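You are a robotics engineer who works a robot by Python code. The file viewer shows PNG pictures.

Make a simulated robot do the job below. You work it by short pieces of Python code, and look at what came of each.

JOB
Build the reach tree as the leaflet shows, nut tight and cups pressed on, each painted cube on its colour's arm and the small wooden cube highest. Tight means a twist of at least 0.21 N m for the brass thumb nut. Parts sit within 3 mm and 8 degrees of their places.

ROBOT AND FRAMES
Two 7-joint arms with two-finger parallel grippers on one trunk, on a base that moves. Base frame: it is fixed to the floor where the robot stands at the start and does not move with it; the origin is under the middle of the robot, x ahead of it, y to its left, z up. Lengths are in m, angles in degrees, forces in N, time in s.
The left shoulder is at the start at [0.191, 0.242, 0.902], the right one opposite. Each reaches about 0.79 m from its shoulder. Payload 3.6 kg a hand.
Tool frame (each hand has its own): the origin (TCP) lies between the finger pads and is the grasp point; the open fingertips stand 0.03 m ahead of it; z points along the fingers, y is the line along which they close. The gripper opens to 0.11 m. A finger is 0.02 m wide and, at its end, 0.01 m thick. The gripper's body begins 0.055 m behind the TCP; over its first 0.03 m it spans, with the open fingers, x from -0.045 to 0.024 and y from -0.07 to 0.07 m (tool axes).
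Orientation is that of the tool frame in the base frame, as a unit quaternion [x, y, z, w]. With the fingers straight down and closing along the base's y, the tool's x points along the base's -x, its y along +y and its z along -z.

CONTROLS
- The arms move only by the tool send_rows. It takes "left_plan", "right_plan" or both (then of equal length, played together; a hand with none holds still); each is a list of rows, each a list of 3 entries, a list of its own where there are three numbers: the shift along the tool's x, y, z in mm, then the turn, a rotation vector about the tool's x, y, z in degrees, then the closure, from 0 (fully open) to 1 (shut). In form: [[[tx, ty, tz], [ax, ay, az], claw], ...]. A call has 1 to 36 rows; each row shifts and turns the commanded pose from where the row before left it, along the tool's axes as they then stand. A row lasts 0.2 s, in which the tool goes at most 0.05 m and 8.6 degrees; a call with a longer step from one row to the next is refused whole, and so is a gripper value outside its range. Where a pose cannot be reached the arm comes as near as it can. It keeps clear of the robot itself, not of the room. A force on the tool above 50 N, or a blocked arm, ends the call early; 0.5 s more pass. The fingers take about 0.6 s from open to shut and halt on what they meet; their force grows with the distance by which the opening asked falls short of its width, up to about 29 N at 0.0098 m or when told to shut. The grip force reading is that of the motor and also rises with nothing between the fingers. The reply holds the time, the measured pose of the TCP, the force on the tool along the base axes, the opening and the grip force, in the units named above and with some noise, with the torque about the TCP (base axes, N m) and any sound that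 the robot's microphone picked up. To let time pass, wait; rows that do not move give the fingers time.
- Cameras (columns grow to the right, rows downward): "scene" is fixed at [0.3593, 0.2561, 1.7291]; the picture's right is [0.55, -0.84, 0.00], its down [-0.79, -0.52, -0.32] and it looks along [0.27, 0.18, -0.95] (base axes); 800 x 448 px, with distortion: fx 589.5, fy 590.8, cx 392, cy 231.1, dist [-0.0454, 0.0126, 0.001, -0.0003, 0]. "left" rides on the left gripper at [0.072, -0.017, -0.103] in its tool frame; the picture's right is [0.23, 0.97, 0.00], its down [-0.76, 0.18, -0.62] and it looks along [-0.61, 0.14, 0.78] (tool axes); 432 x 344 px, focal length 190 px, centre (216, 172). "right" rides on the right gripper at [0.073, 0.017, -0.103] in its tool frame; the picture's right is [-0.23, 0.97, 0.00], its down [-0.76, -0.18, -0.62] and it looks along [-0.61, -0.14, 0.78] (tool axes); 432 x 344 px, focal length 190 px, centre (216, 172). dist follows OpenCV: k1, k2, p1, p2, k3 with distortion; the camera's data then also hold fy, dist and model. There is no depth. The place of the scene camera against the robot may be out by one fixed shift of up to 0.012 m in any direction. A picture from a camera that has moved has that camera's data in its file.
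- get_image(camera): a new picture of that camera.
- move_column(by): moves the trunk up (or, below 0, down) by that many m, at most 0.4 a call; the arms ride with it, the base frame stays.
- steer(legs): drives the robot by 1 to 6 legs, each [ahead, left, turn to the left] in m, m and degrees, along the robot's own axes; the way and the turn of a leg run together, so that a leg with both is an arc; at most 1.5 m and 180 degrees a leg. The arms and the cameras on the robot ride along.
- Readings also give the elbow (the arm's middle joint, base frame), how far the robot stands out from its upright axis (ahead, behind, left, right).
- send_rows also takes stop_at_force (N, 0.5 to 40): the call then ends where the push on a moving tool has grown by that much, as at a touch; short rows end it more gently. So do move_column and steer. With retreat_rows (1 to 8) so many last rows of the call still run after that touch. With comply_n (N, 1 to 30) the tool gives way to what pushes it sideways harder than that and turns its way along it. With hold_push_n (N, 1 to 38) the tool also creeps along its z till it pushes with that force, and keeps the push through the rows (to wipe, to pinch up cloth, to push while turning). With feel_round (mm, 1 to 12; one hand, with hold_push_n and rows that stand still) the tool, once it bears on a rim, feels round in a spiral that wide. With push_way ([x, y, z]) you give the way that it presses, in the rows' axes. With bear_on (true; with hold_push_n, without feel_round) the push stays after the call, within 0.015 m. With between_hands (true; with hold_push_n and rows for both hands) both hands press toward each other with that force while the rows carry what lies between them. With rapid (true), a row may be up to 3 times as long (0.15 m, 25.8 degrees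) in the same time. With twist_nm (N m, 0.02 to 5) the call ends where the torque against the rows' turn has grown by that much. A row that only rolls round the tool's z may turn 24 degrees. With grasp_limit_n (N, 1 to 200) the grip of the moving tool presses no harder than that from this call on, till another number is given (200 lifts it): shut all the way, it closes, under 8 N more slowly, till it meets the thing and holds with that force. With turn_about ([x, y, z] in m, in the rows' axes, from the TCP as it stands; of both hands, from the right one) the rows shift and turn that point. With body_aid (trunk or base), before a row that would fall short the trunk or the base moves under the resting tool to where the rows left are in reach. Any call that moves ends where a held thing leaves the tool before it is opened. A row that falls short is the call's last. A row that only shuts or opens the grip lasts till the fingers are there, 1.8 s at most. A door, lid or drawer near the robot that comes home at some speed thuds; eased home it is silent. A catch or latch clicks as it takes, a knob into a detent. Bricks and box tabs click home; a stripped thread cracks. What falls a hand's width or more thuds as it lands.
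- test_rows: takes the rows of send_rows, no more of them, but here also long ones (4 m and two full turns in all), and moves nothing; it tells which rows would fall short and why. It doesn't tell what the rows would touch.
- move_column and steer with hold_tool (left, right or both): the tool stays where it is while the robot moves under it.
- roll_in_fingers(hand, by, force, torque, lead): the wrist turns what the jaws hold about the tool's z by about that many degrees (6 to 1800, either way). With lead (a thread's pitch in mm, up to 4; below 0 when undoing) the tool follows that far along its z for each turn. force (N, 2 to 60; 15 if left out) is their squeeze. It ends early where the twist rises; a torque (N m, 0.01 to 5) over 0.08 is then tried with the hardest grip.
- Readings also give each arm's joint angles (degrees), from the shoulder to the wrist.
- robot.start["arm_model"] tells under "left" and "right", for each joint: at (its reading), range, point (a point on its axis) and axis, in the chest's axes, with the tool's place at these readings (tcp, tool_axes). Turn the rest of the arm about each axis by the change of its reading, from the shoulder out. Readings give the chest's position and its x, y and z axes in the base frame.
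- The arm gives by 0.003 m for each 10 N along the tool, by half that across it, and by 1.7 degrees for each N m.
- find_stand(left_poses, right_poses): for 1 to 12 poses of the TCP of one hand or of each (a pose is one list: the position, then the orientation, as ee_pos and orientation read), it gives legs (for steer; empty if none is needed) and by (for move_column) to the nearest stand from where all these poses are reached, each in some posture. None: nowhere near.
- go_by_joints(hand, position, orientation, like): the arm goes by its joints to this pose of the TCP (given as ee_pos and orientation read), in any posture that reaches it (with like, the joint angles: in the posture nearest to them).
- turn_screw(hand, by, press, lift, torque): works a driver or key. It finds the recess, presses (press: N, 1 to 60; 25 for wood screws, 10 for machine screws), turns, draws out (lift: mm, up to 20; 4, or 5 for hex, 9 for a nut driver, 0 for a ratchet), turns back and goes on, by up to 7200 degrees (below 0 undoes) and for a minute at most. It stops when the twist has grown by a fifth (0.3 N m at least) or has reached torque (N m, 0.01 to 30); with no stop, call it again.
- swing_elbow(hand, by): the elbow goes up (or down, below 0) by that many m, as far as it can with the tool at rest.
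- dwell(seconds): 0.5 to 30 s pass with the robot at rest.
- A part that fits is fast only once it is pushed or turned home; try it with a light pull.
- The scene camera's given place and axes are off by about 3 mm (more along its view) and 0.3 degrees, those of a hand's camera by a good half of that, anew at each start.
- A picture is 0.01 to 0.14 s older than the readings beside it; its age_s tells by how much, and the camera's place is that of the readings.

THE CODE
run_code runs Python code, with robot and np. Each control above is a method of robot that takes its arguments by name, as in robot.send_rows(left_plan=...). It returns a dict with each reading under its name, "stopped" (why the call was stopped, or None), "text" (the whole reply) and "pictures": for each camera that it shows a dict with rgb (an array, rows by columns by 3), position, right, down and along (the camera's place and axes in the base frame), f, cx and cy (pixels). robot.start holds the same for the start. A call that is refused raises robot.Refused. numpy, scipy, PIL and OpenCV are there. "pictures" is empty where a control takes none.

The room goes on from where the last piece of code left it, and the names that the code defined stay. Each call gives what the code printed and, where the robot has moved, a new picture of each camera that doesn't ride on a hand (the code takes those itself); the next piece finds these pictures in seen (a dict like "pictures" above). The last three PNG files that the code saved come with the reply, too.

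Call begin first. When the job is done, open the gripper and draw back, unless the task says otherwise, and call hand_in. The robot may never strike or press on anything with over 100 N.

Request:
begin()

```text
The code runs in /workdir/runs/start0.
t: 0.0
left_ee_pos: [0.3455, 0.4825, 1.0355]
left_orientation: [0.0, 1.0, -0.001, 0.0]
left_wrist_force: [-0.6, -0.4, -0.6]
left_ft_torque: [0.01, 0.0, 0.02]
left_gripper_width: 0.11
left_finger_force: 0.0
left_joint angles: [156.2, -5.9, 59.0, 99.7, -12.8, 143.7, 9.7]
left_elbow: [0.4287, 0.234, 1.1024]
right_ee_pos: [0.4098, 0.0363, 1.0458]
right_orientation: [0.0, 1.0, 0.0, -0.001]
right_wrist_force: [0.0, 0.1, -1.0]
right_ft_torque: [0.02, -0.01, 0.02]
right_gripper_width: 0.1101
right_finger_force: 0.0
right_joint angles: [169.6, 4.7, -82.3, 83.5, -86.6, 130.2, -138.2]
right_elbow: [0.3889, -0.2391, 1.1473]
trunk travel left (down, up): [-0.025, 0.738]
robot x, y, heading: [-0.0007, 0.0004, 0.3]
stands out: [0.508, 0.288, 0.553, 0.305]
chest position: [0.1739, -0.0, 0.9117]
chest axes: [[0.8759, -0.0001, -0.4824], [0.0, 1.0, -0.0001], [0.4824, 0.0001, 0.8759]]
at 0 s; pictures: scene
```

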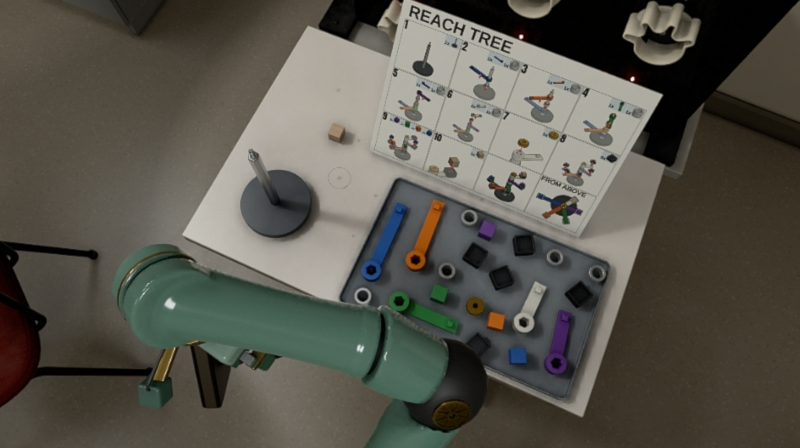

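```python
from PIL import Image
import cv2, json
s=robot.start
for k,v in s.items():
    if k not in('pictures',): print(k, v)
p=s['pictures']['scene']
print({k:v for k,v in p.items() if k!='rgb'})
im=Image.fromarray(p['rgb'])
im.crop((360,0,680,250)).resize((1600,1250),Image.LANCZOS).save('a.png')
L=robot.get_image(camera='left'); R=robot.get_image(camera='right')
print(L['text'])
Image.fromarray(np.hstack([L['pictures']['left']['rgb'],R['pictures']['right']['rgb']])).resize((1728,688),Image.LANCZOS).save('b.png')
```

```text
stopped None
text t: 0.0
left_ee_pos: [0.3455, 0.4825, 1.0355]
left_orientation: [0.0, 1.0, -0.001, 0.0]
left_wrist_force: [-0.6, -0.4, -0.6]
left_ft_torque: [0.01, 0.0, 0.02]
left_gripper_width: 0.11
left_finger_force: 0.0
left_joint angles: [156.2, -5.9, 59.0, 99.7, -12.8, 143.7, 9.7]
left_elbow: [0.4287, 0.234, 1.1024]
right_ee_pos: [0.4098, 0.0363, 1.0458]
right_orientation: [0.0, 1.0, 0.0, -0.001]
right_wrist_force: [0.0, 0.1, -1.0]
right_ft_torque: [0.02, -0.01, 0.02]
right_gripper_width: 0.1101
right_finger_force: 0.0
right_joint angles: [169.6, 4.7, -82.3, 83.5, -86.6, 130.2, -138.2]
right_elbow: [0.3889, -0.2391, 1.1473]
trunk travel left (down, up): [-0.025, 0.738]
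robot x, y, heading: [-0.0007, 0.0004, 0.3]
stands out: [0.508, 0.288, 0.553, 0.305]
chest position: [0.1739, -0.0, 0.9117]
chest axes: [[0.8759, -0.0001, -0.4824], [0.0, 1.0, -0.0001], [0.4824, 0.0001, 0.8759]]
t 0.0
left_ee_pos [0.3455, 0.4825, 1.0355]
left_orientation [0.0, 1.0, -0.001, 0.0]
left_wrist_force [-0.6, -0.4, -0.6]
left_ft_torque [0.01, 0.0, 0.02]
left_gripper_width 0.11
left_finger_force 0.0
left_joint angles [156.2, -5.9, 59.0, 99.7, -12.8, 143.7, 9.7]
left_elbow [0.4287, 0.234, 1.1024]
right_ee_pos [0.4098, 0.0363, 1.0458]
right_orientation [0.0, 1.0, 0.0, -0.001]
right_wrist_force [0.0, 0.1, -1.0]
right_ft_torque [0.02, -0.01, 0.02]
right_gripper_width 0.1101
right_finger_force 0.0
right_joint angles [169.6, 4.7, -82.3, 83.5, -86.6, 130.2, -138.2]
right_elbow [0.3889, -0.2391, 1.1473]
trunk travel left (down, up) [-0.025, 0.738]
robot x, y, heading [-0.0007, 0.0004, 0.3]
stands out [0.508, 0.288, 0.553, 0.305]
chest position [0.1739, -0.0, 0.9117]
chest axes [[0.8759, -0.0001, -0.4824], [0.0, 1.0, -0.0001], [0.4824, 0.0001, 0.8759]]
arm_model {'left': {'at': [156.24, -5.88, 58.95, 99.69, -12.81, 143.67, 9.72], 'range': [[-66.0, 170.0], [-23.0, 147.0], [-147.0, 147.0], [2.0, 144.0], [-164.0, 164.0], [-164.0, 164.0], [-172.0, 172.0]], 'point': [[0.0192, 0.1736, 0.0], [0.0192, 0.2416, 0.0], [0.0566, 0.232, 0.0853], [0.1313, 0.2344, 0.2926], [0.0947, 0.3147, 0.3322], [-0.0028, 0.4826, 0.3578], [0.0237, 0.4826, 0.3096]], 'axis': [[0.0001, -1.0, -0.0001], [-0.9155, -0.0001, 0.4022], [-0.4001, 0.1026, -0.9107], [-0.8056, -0.5131, 0.2962], [0.498, -0.8573, -0.1305], [-0.3695, -0.8539, 0.3665], [-0.4827, -0.001, 0.8758]], 'slides': [False, False, False, False, False, False, False], 'tcp': [0.0889, 0.4828, 0.1914], 'tool_axes': [[-0.8758, 0.0006, -0.4827], [0.0001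, 1.0, 0.0012], [0.4827, 0.001, -0.8758]]}, 'right': {'at': [169.6, 4.67, -82.26, 83.53, -86.57, 130.21, -138.22], 'range': [[-66.0, 170.0], [-23.0, 147.0], [-147.0, 147.0], [2.0, 144.0], [-164.0, 164.0], [-164.0, 164.0], [-172.0, 172.0]], 'point': [[0.0192, -0.1738, 0.0], [0.0192, -0.2418, 0.0], [0.036, -0.2495, 0.0917], [0.0717, -0.2385, 0.3089], [0.0683, -0.1545, 0.3566], [0.0493, 0.0359, 0.3985], [0.0758, 0.0359, 0.3503]], 'axis': [[0.0001, -1.0, -0.0001], [0.9837, 0.0001, -0.1798], [0.1792, -0.0815, 0.9804], [-0.9767, -0.1343, 0.1673], [-0.0971, 0.9721, 0.2135], [-0.2645, 0.6455, -0.7165], [0.4821, 0.0, -0.8761]], 'slides': [False, False, False, False, False, False, False], 'tcp': [0.1409, 0.0359, 0.232], 'tool_axes': [[-0.8761, -0.0004, -0.4821], [-0.0003, 1.0, -0.0002], [0.4821, 0.0, -0.8761]]}}
{'position': array([0.3593, 0.2561, 1.7291]), 'right': array([ 0.5493, -0.8356,  0.    ]), 'down': array([-0.7919, -0.5206, -0.3194]), 'along': array([ 0.2669,  0.1754, -0.9476]), 'f': 589.5, 'cx': 392.0, 'cy': 231.1, 'fy': 590.8, 'dist': array([-0.0454,  0.0126,  0.001 , -0.0003,  0.    ]), 'model': 'radial', 'age_s': 0.111}
taken
at 0 s; pictures: a.png, b.png
```

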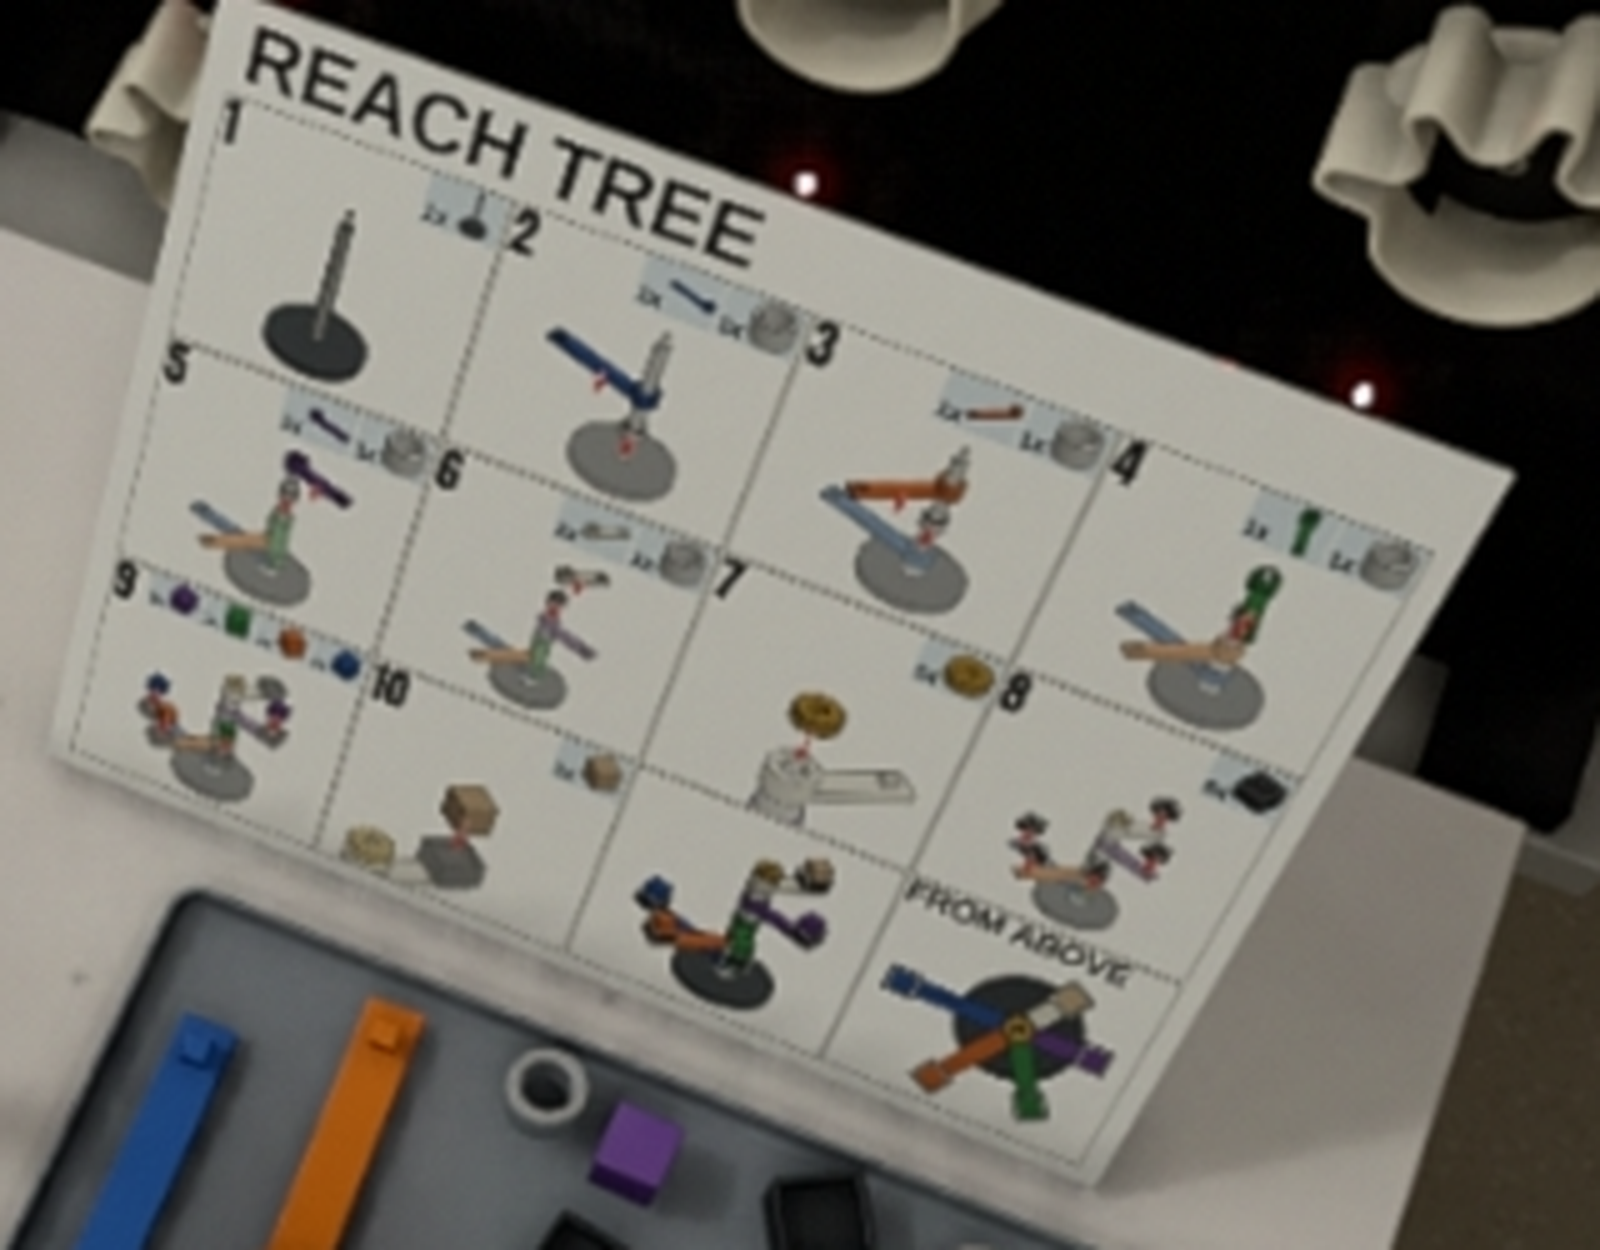

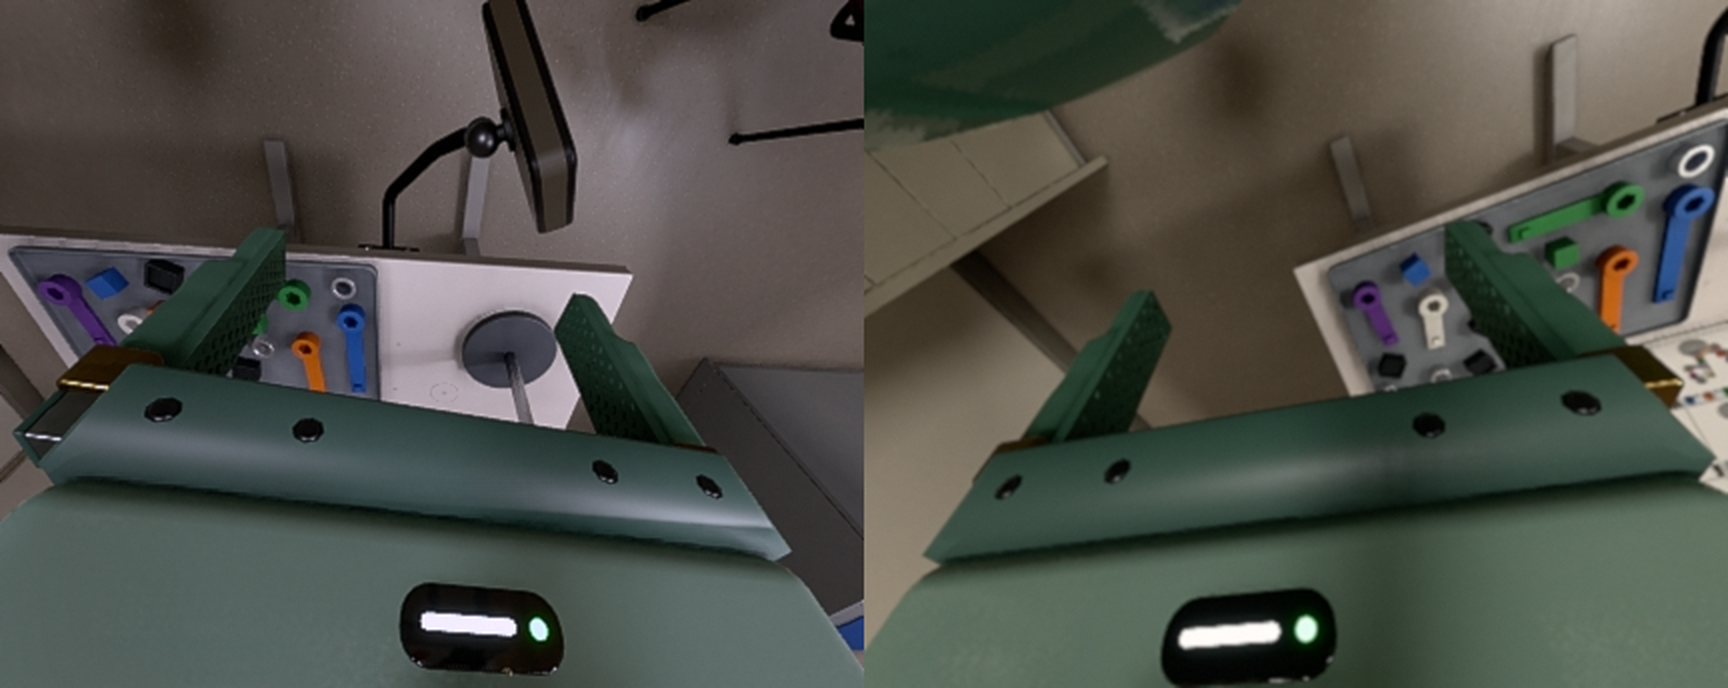

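```python
from scipy.spatial.transform import Rotation as Rot
import time
def ray(p,u,v):
    fx=p['f']; fy=p.get('fy',fx)
    if 'dist' in p and p['dist'] is not None:
        K=np.array([[fx,0,p['cx']],[0,fy,p['cy']],[0,0,1.]])
        x,y=cv2.undistortPoints(np.array([[[u,v]]],float),K,np.array(p['dist'],float))[0,0]
    else:
        x,y=(u-p['cx'])/fx,(v-p['cy'])/fy
    d=np.array(p['along'])+x*np.array(p['right'])+y*np.array(p['down'])
    return np.array(p['position']),d/np.linalg.norm(d)
def onz(p,u,v,z):
    o,d=ray(p,u,v); return o+d*(z-o[2])/d[2]
def proj(p,X):
    X=np.atleast_2d(X)-np.array(p['position'])
    c=np.stack([X@np.array(p['right']),X@np.array(p['down']),X@np.array(p['along'])],1)
    fx=p['f']; fy=p.get('fy',fx)
    x=c[:,0]/c[:,2]; y=c[:,1]/c[:,2]
    if 'dist' in p and p['dist'] is not None:
        k1,k2,p1,p2,k3=p['dist']; r2=x*x+y*y; g=1+k1*r2+k2*r2**2+k3*r2**3
        x,y=x*g+2*p1*x*y+p2*(r2+2*x*x), y*g+p1*(r2+2*y*y)+2*p2*x*y
    return np.stack([fx*x+p['cx'],fy*y+p['cy']],1)
def tri(obs):
    A=np.zeros((3,3));b=np.zeros(3);rs=[]
    for p,u,v in obs:
        o,d=ray(p,u,v);M=np.eye(3)-np.outer(d,d);A+=M;b+=M@o;rs.append((o,M))
    X=np.linalg.solve(A,b)
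    return X,[round(float(np.linalg.norm(M@(X-o))*1000),1) for o,M in rs]
np.set_printoptions(precision=4,suppress=True,linewidth=160)
S0=s['pictures']['scene']; L0=L['pictures']['left']; R0=R['pictures']['right']
print({k:v for k,v in L0.items() if k!='rgb'})
print(L.keys())
print('corner NL',tri([(S0,183,236),(L0,316,137)]))
print('corner NR',tri([(S0,583,416),(R0,(1295-864)/2,135)]))
print('spacer',tri([(S0,363,296),(L0,171.5,143.5),(R0,(1696-864)/2,80)]))
print('green hub',tri([(S0,399,301),(L0,147,148),(R0,(1624-864)/2,100)]))
print('orange hub',tri([(S0,415,260),(L0,153,174),(R0,(1618-864)/2,131)]))
print('base',tri([(S0,276,203),(L0,255,175)]))
Image.fromarray(S0['rgb']).crop((330,160,630,420)).resize((1500,1300),Image.LANCZOS).save('a.png')
Image.fromarray(S0['rgb']).crop((120,100,400,430)).resize((1120,1320),Image.LANCZOS).save('b.png')
```

```text
{'position': array([0.2722, 0.4671, 1.138 ]), 'right': array([-0.226 ,  0.9741,  0.0004]), 'down': array([0.7617, 0.1765, 0.6235]), 'along': array([ 0.6072,  0.1413, -0.7818]), 'f': 190.2, 'cx': 216.0, 'cy': 172.0, 'age_s': 0.111}
dict_keys(['stopped', 'text', 'taken', 'pictures'])
corner NL (array([0.4269, 0.744 , 0.7392]), [0.6, 0.6])
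corner NR (array([0.547 , 0.0052, 0.7335]), [2.3, 2.3])
spacer (array([0.5147, 0.4156, 0.7457]), [2.4, 2.1, 1.3])
green hub (array([0.5413, 0.3594, 0.7445]), [2.4, 1.9, 1.5])
orange hub (array([0.6179, 0.3752, 0.7445]), [3.5, 3.6, 2.7])
base (array([0.5677, 0.6439, 0.7398]), [0.5, 0.5])
at 0 s; pictures: a.png, b.png
```

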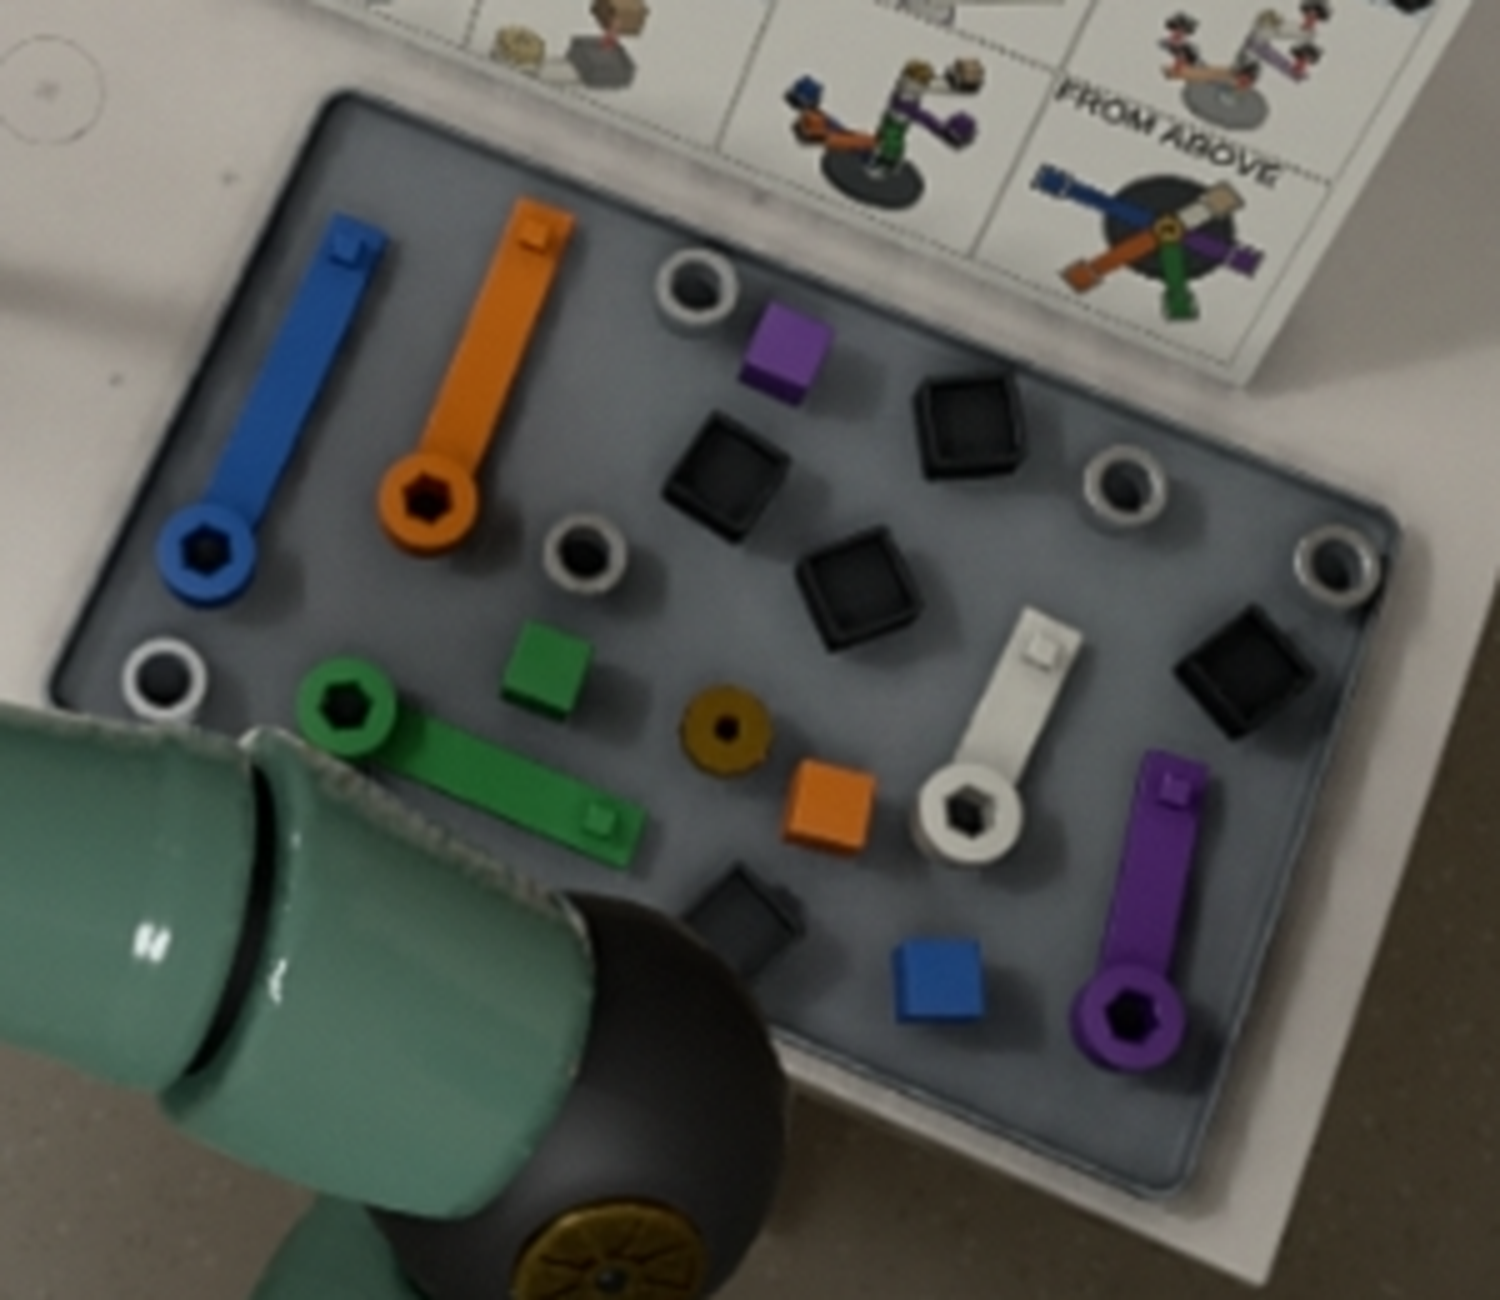

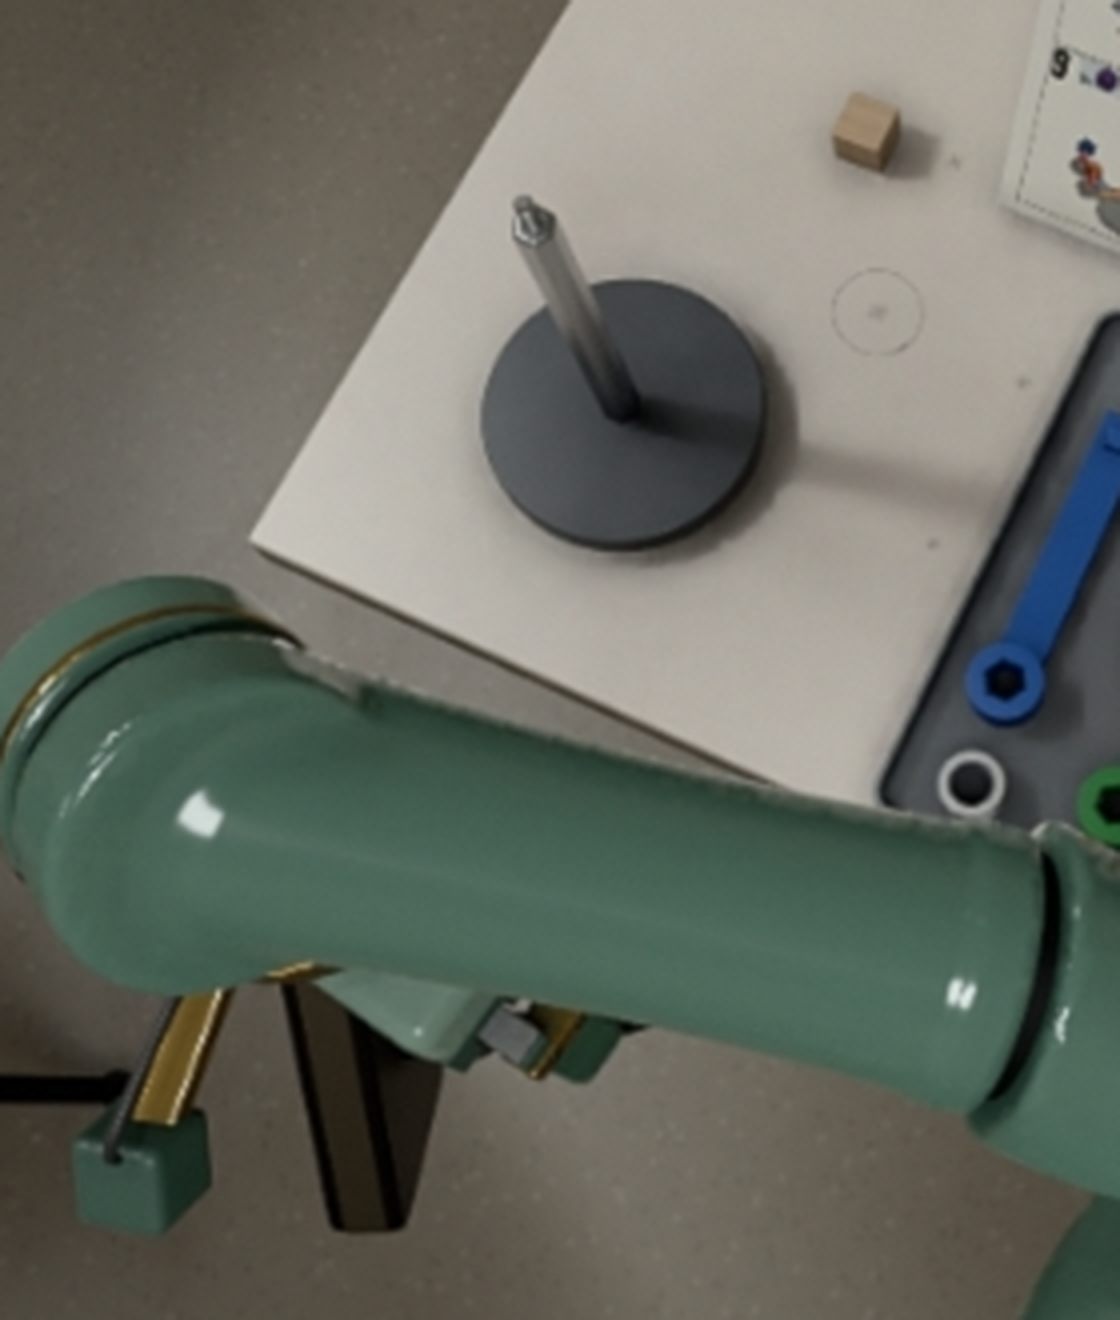

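```python
ST={k:v for k,v in s.items() if k!='pictures'}
CL={'left':0.0,'right':0.0}
def upd(r):
    for k,v in r.items():
        if k!='pictures': ST[k]=v
    return r
def pose(h): return np.array(ST[h+'_ee_pos'],float),Rot.from_quat(ST[h+'_orientation'])
RD=Rot.from_quat([0,1,0,0])
def down(yaw,tilt=0,roll=0):
    # yaw about base z; tilt>0 : fingers point forward (away from the camera side)
    return Rot.from_euler('z',yaw,degrees=True)*Rot.from_euler('y',-tilt,degrees=True)*Rot.from_euler('x',roll,degrees=True)*RD
def yawof(Rr):
    y=Rr.apply([0,1,0]); return np.degrees(np.arctan2(-y[0],y[1]))
def mkrows(p0,R0_,wps,claw,step=0.03,ang=7.0,ease=True):
    rows=[];p=p0.copy();Rc=R0_
    for (p1,R1) in wps:
        p1=np.array(p1,float); rv=(Rc.inv()*R1).as_rotvec()
        n=int(max(1,np.ceil(np.linalg.norm(p1-p)/step-1e-9),np.ceil(np.degrees(np.linalg.norm(rv))/ang-1e-9)))
        if ease and n>=2:
            w=np.array([0.5]+[1.0]*(n-1)+[0.5]) 
        else: w=np.ones(n)
        w=w/w.sum(); d=p1-p
        for wi in w:
            t=Rc.inv().apply(d*wi)*1000
            rows.append([[float(x) for x in t],[float(x) for x in np.degrees(rv*wi)],float(claw)])
            Rc=Rc*Rot.from_rotvec(rv*wi)
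        p=p1
    return rows
def brief(h):
    p,Rr=pose(h); z=Rr.apply([0,0,1])
    return f"{h} p={p} yaw={yawof(Rr):.1f} z={np.round(z,3)} F={ST[h+'_wrist_force']} T={ST[h+'_ft_torque']} w={ST[h+'_gripper_width']} g={ST[h+'_finger_force']} t={ST['t']}"
LAST=None
def send(h,rows,**kw):
    global LAST
    for i in range(0,len(rows),36):
        r=upd(robot.send_rows(**{h+'_plan':rows[i:i+36]},**kw)); LAST=r
        extra=[l for l in r['text'].split('\n') if not any(l.startswith(k) for k in ('t:','left_','right_','trunk travel','robot x','stands out','chest '))]
        if r['stopped'] or extra: print('  >>',r['stopped'],extra)
        if r['stopped']: break
    CL[h]=rows[-1][2]
    return r
def go(h,p=None,Rr=None,via=(),claw=None,step=0.03,ang=7.0,quiet=False,**kw):
    p0,R0_=pose(h)
    if p is None:p=p0
    if Rr is None:Rr=R0_
    rows=mkrows(p0,R0_,list(via)+[(p,Rr)],CL[h] if claw is None else claw,step,ang)
    r=send(h,rows,**kw)
    if not quiet:
        p1,R1=pose(h); print(brief(h),'err',np.round((p1-p)*1000,1),round(np.degrees((R1.inv()*Rr).magnitude()),1))
    return r
def test(h,wps):
    p0,R0_=pose(h)
    rows=mkrows(p0,R0_,wps,CL[h],10,170,False)
    return robot.test_rows(**{h+'_plan':rows})['text']
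def pic(c,n=1):
    ps=[robot.get_image(camera=c)['pictures'][c] for i in range(n)]
    p=dict(ps[-1])
    if n>1: p['rgb']=np.mean([q['rgb'] for q in ps],0).round().astype(np.uint8)
    return p
def show(p,name,box=None,sc=3,gamma=1.0):
    a=p['rgb'] if isinstance(p,dict) else p
    if gamma!=1: a=(255*(a/255.)**gamma).astype(np.uint8)
    im=Image.fromarray(a)
    if box: im=im.crop(box)
    im.resize((int(im.width*sc),int(im.height*sc)),Image.BICUBIC).save(name)
S1=pic('scene',8)
src=np.float32([[360+228/5,100/5],[360+1432/5,552/5],[360+1085/5,1162/5],[360+73/5,748/5]])-0.5
dst=np.float32([[40,200],[1640,200],[1640,1300],[40,1300]])
H=cv2.getPerspectiveTransform(src,dst)
w=cv2.warpPerspective(S1['rgb'],H,(1700,1350),flags=cv2.INTER_LANCZOS4)
Image.fromarray(np.clip(w*1.35,0,255).astype(np.uint8)).save('a.png')
for n,(u,v) in dict(lfBL=(371,151),lfBR=(579,236),trayFL=(396,177),trayFR=(611,263),trayNR=(568,400),trayNL=(339,299),tFL=(309,26),tFR=(665,165),wood=(337,134),ring=(339,178),chair=(93,254)).items():
    print(n,onz(S1,u,v,0.733))
print(test('left',[([0.55,0.6,1.05],down(0))]))
```

```text
lfBL [0.7502 0.56   0.733 ]
lfBR [0.8158 0.1563 0.733 ]
trayFL [0.7316 0.4919 0.733 ]
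trayFR [0.8026 0.0855 0.733 ]
trayNR [0.555  0.0398 0.733 ]
trayNL [0.4872 0.4491 0.733 ]
tFL [0.9146 0.8232 0.733 ]
tFR [1.03   0.0848 0.733 ]
wood [0.7444 0.6337 0.733 ]
ring [0.6723 0.5785 0.733 ]
chair [0.3121 0.8615 0.733 ]
left hand would fall short: row 1 (row 1: joint 6 at its end (1 is at the shoulder); short by 0.009 m and 0.0 degrees; the last pose is in reach with the trunk moved by 0.05 m; with body_aid the robot looks for a place from which the rows are in reach)
at 0 s; pictures: scene, a.png
```

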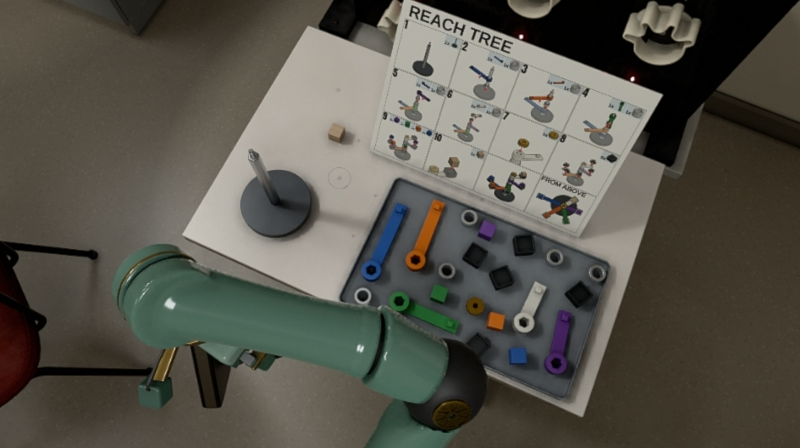

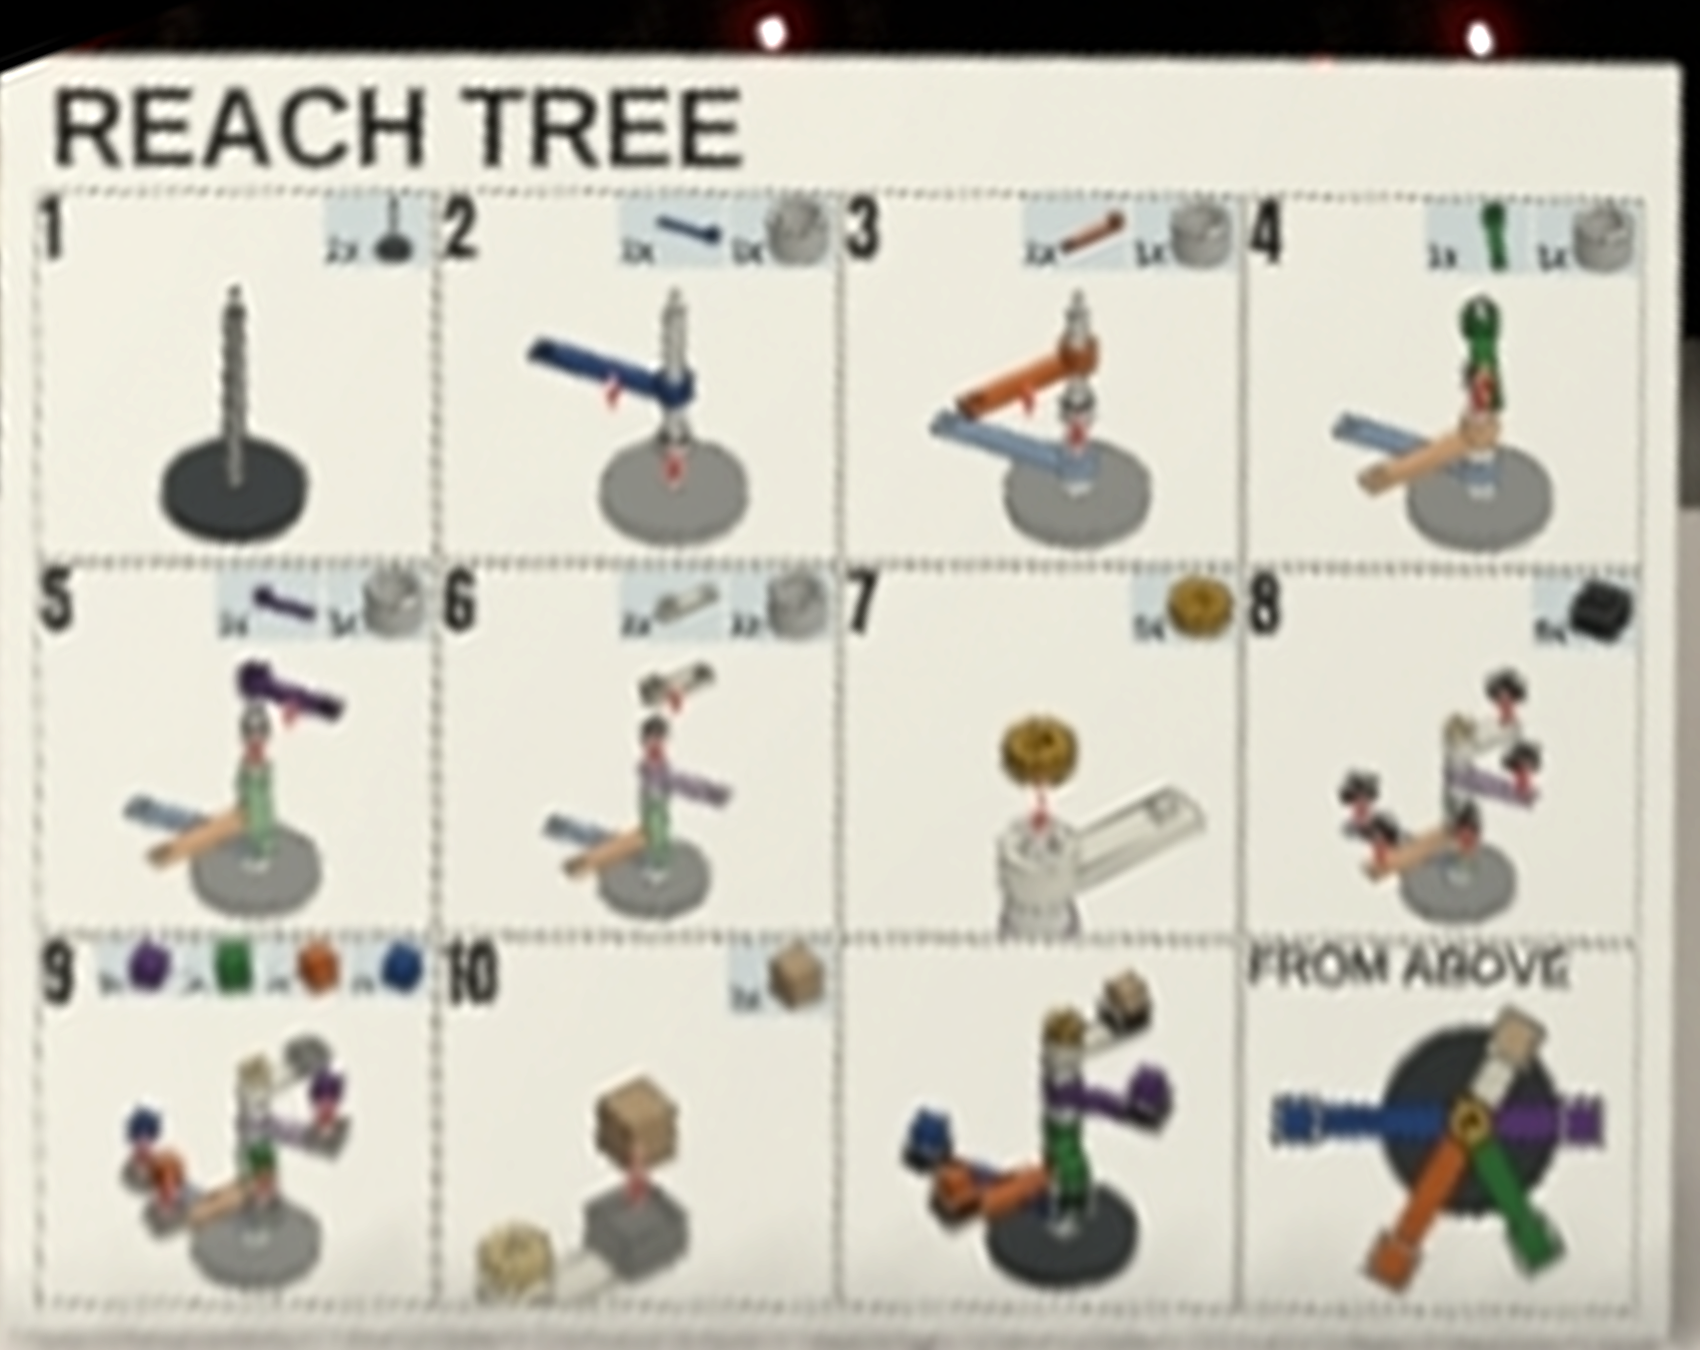

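```python
r=upd(robot.move_column(by=0.15)); print(r['text'])
L1=pic('left',2);R1=pic('right',2)
show(np.hstack([L1['rgb'],R1['rgb']]),'a.png',sc=2,gamma=0.8)
show(L0,'b.png',sc=3,gamma=0.8)
```

```text
t: 2.4
left_ee_pos: [0.3463, 0.4825, 1.1844]
left_orientation: [0.001, 1.0, 0.002, -0.001]
left_wrist_force: [0.0, 0.4, -0.7]
left_ft_torque: [-0.02, 0.0, 0.02]
left_gripper_width: 0.11
left_finger_force: 0.1
left_joint angles: [140.0, -7.4, 63.3, 92.4, -11.4, 151.5, 15.0]
left_elbow: [0.3748, 0.2283, 1.2405]
right_ee_pos: [0.4119, 0.0357, 1.1949]
right_orientation: [0.0, 1.0, 0.002, 0.0]
right_wrist_force: [-0.4, -0.9, 0.1]
right_ft_torque: [-0.01, -0.01, -0.02]
right_gripper_width: 0.1101
right_finger_force: 0.0
right_joint angles: [156.8, 2.3, -92.3, 72.4, -88.3, 130.3, -152.0]
right_elbow: [0.3195, -0.2248, 1.2964]
trunk travel left (down, up): [-0.175, 0.588]
robot x, y, heading: [-0.0006, 0.0004, 0.3]
stands out: [0.467, 0.288, 0.553, 0.3]
chest position: [0.1035, 0.0005, 1.0613]
chest axes: [[0.959, -0.0001, -0.2835], [0.0, 1.0, -0.0003], [0.2835, 0.0003, 0.959]]
at 2 s; pictures: scene, a.png, b.png
```

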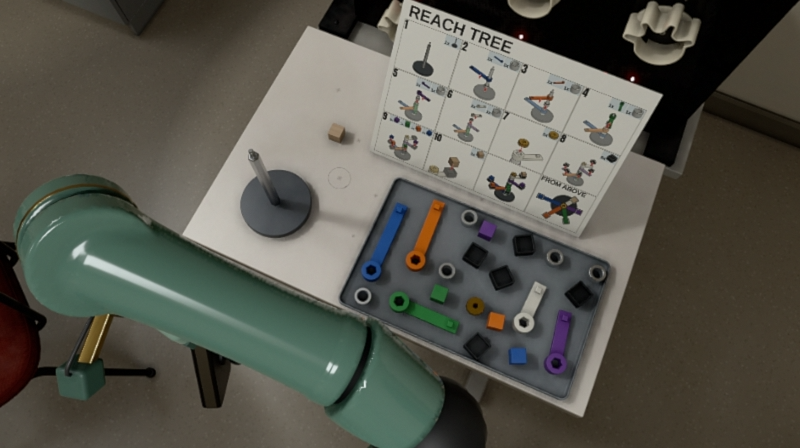

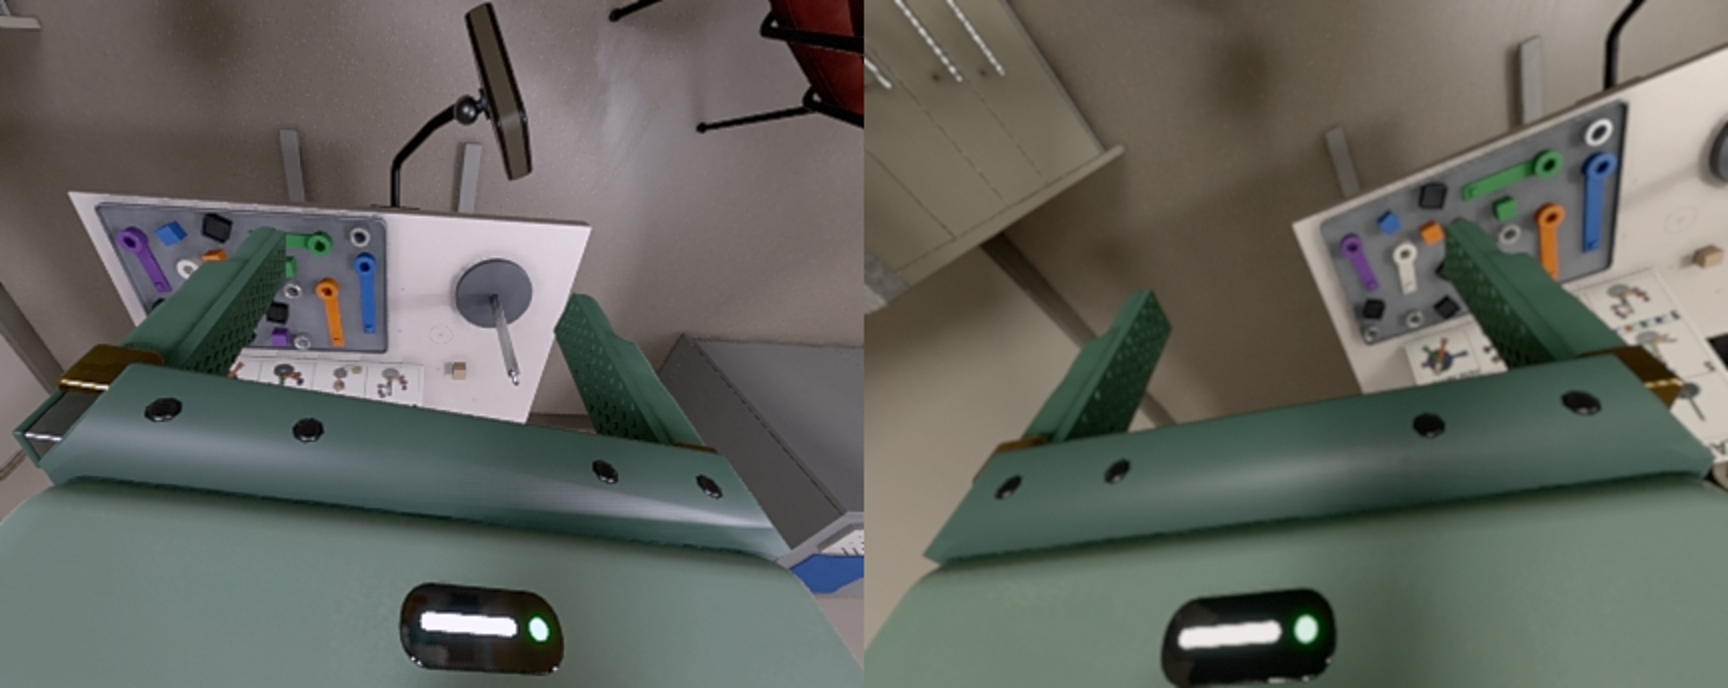

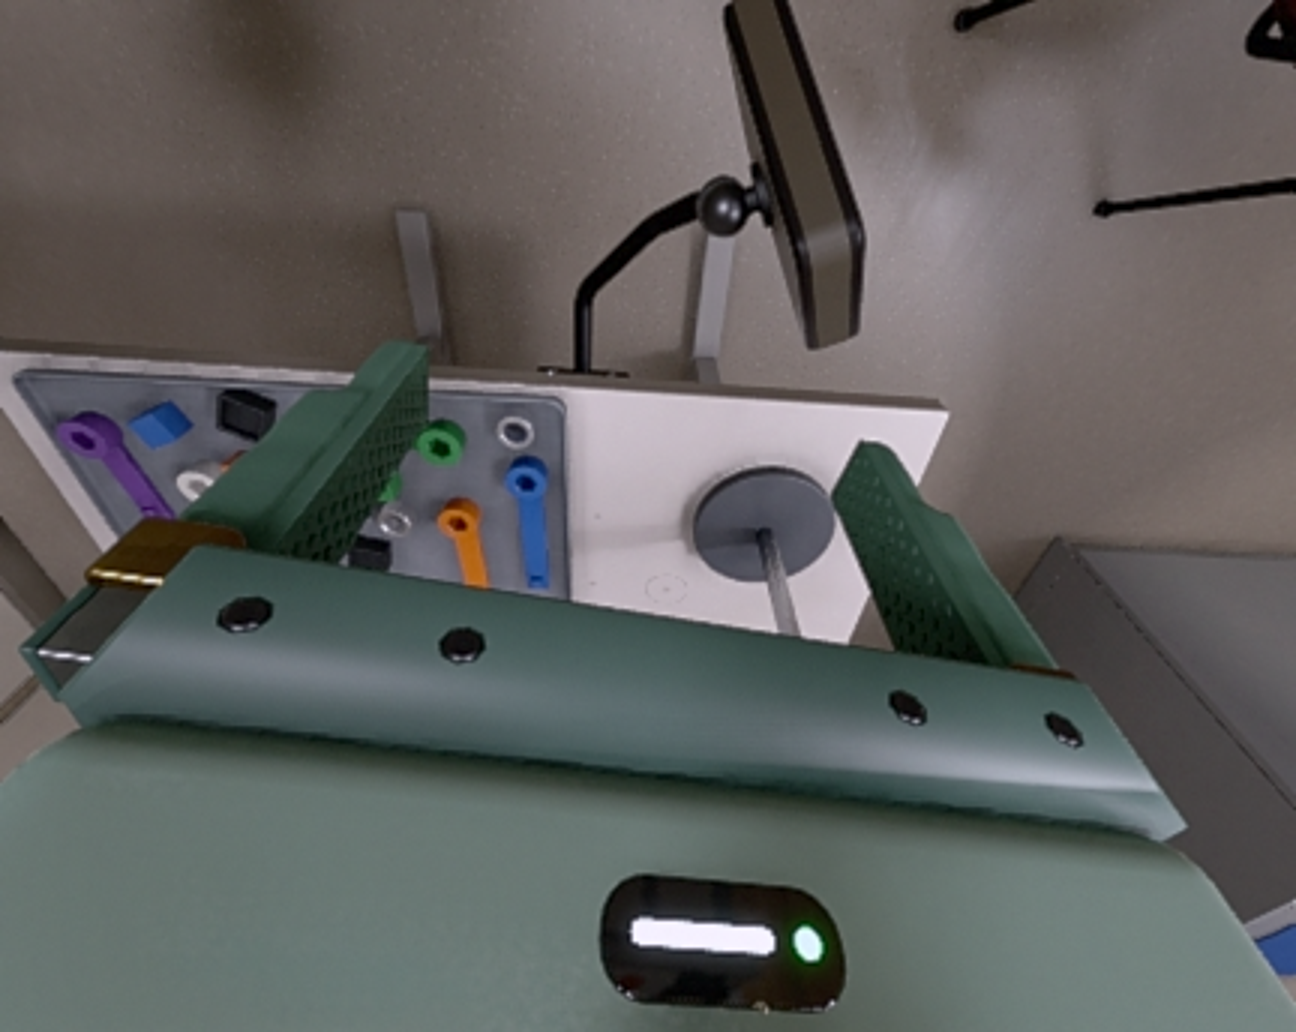

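```python
print('tab near top',tri([(S1,212,407),(L1,481/2,7/2)]))
print('tab far',tri([(L0,835/3,342/3),(L1,520/2,178/2)]))
print('tab ball',tri([(L0,723/3,205/3),(L1,466/2,110/2)]))
print('post top',tri([(S1,250.7,150.5),(L1,516/2,384/2)]))
print('table foot1',onz(L1,290/2,130/2,0.03),'foot2',onz(L1,473/2,143/2,0.03), onz(R1,(1335-864)/2,128/2,0.03))
print('chair leg',onz(L1,702/2,128/2,0.0),onz(L1,615/2,15/2,0.0))
print('cabinet corner', tri([(R0,(1105-864)/2,160/2),(R1,(1122-864)/2,148/2)]))
# leaflet: rectangle, bottom edge known
from scipy.optimize import least_squares
BL=onz(S1,371,151,0.737);BR=onz(S1,579,236,0.737);e=(BR-BL)/np.linalg.norm(BR-BL);f=np.cross([0,0,1],e)
sol=least_squares(lambda x:proj(S1,BR+x[0]*f+[0,0,x[1]])[0]-[662,95],[0.1,0.3]);print('leaflet top offs',sol.x,sol.fun,f)
AM=s['arm_model']
def fk_chest(h,q):
    m=AM[h];Rr=np.eye(3);t=np.zeros(3);pts=[];axs=[]
    for i in range(7):
        a=np.array(m['axis'][i]);a=a/np.linalg.norm(a);p=np.array(m['point'][i])
        pts.append(Rr@p+t);axs.append(Rr@a)
        Ri=Rot.from_rotvec(a*np.radians(q[i]-m['at'][i])).as_matrix()
        t=t+Rr@(p-Ri@p);Rr=Rr@Ri
    return Rr@np.array(m['tcp'])+t,Rr@np.array(m['tool_axes']).T,np.array(pts),np.array(axs)
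def chest(): return np.array(ST['chest position']),np.array(ST['chest axes']).T
def fk(h,q,ch=None):
    c,C=ch or chest();p,Rr,pts,axs=fk_chest(h,q)
    return c+C@p,Rot.from_matrix(C@Rr),c+pts@C.T,axs@C.T
for h in('left','right'):
    p,Rr,pts,axs=fk(h,ST[h+'_joint angles']);print(p,Rr.as_quat(),'\n',pts)
```

```text
tab near top (array([0.2334, 0.5104, 0.7714]), [2.1, 2.1])
tab far (array([0.3677, 0.5938, 0.8333]), [1.4, 1.4])
tab ball (array([0.3221, 0.5192, 0.7973]), [0.8, 0.8])
post top (array([0.5672, 0.6398, 0.9567]), [1.0, 1.0])
table foot1 [0.5635 0.1155 0.03  ] foot2 [0.4759 0.6451 0.03  ] [0.5581 0.125  0.03  ]
chair leg [0.2875 1.3049 0.    ] [0.1149 0.9183 0.    ]
cabinet corner (array([ 0.4643, -0.5088,  0.0332]), [0.1, 0.1])
leaflet top offs [0.1434 0.2552] [0. 0.] [ 0.987   0.1604 -0.    ]
[0.3455 0.4829 1.1856] [0.0011 1.     0.0033 0.0005] 
 [[0.1219 0.1741 1.0558]
 [0.1219 0.2421 1.0558]
 [0.1992 0.23   1.1072]
 [0.3753 0.2277 1.2397]
 [0.3819 0.3072 1.2944]
 [0.3453 0.4816 1.3756]
 [0.3453 0.4819 1.3206]]
[0.4108 0.0365 1.196 ] [-0.0008  1.      0.0014  0.0004] 
 [[ 0.1219 -0.1733  1.0559]
 [ 0.1219 -0.2413  1.0559]
 [ 0.1816 -0.2451  1.1279]
 [ 0.3224 -0.2247  1.2962]
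 [ 0.3623 -0.148   1.3394]
 [ 0.4106  0.036   1.386 ]
 [ 0.4107  0.0362  1.331 ]]
at 2 s; pictures: none, as the robot has not moved
```

```python
wp=[([0.45,-0.1,1.17],down(-80)),([0.48,-0.2,1.15],down(-160))]
print(test('right',wp))
wp2=[([0.45,-0.1,1.17],down(80)),([0.48,-0.2,1.15],down(160))]
print(test('right',wp2))
```

```text
every row is in reach
right hand would fall short: row 1, 2 (row 1: joint 7 at its end (1 is at the shoulder); short by 0.107 m and 60.0 degrees; another posture of the arm reaches the last pose; with body_aid the robot looks for a place from which the rows are in reach)
at 2 s; pictures: scene
```

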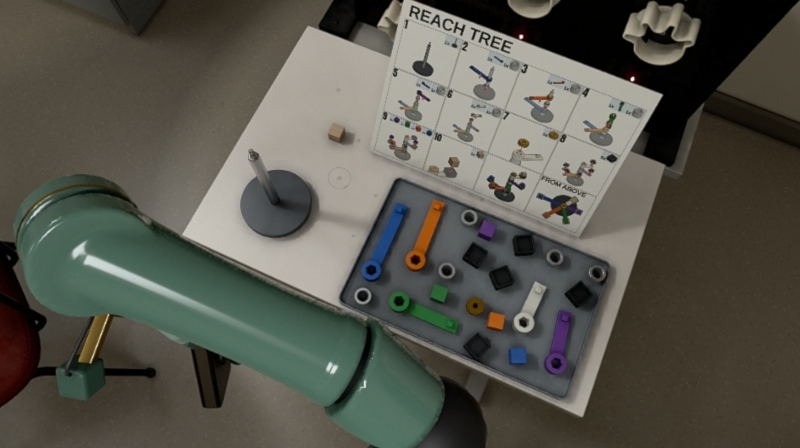

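```python
go('right',[0.45,-0.1,1.17],down(-80),step=0.04,ang=8)
Ra=pic('right')
go('right',[0.48,-0.2,1.15],down(-160),step=0.04,ang=8)
Rb=pic('right')
print(ST['right_joint angles'],ST['stands out'])
show(np.hstack([Ra['rgb'],Rb['rgb']]),'a.png',sc=2,gamma=0.7)
```

```text
>> None ["right joints allow a turn about the tool's z of: [250.0, -90.0]"]
right p=[ 0.449  -0.1013  1.1725] yaw=-79.6 z=[-0.003 -0.    -1.   ] F=[0.5, -0.2, 0.4] T=[-0.01, 0.01, 0.01] w=0.1101 g=0.1 t=5.8 err [-1.  -1.3  2.5] 0.4
  >> None ["right joints allow a turn about the tool's z of: [200.0, -160.0]"]
right p=[ 0.4772 -0.1982  1.1508] yaw=-160.3 z=[ 0.002  0.    -1.   ] F=[-0.2, -0.3, -0.4] T=[0.0, -0.04, -0.01] w=0.1101 g=0.0 t=8.6 err [-2.8  1.8  0.8] 0.3
[155.0, 37.6, -104.1, 92.2, -100.3, 132.8, -13.6] [0.577, 0.288, 0.553, 0.482]
at 9 s; pictures: scene, a.png
```

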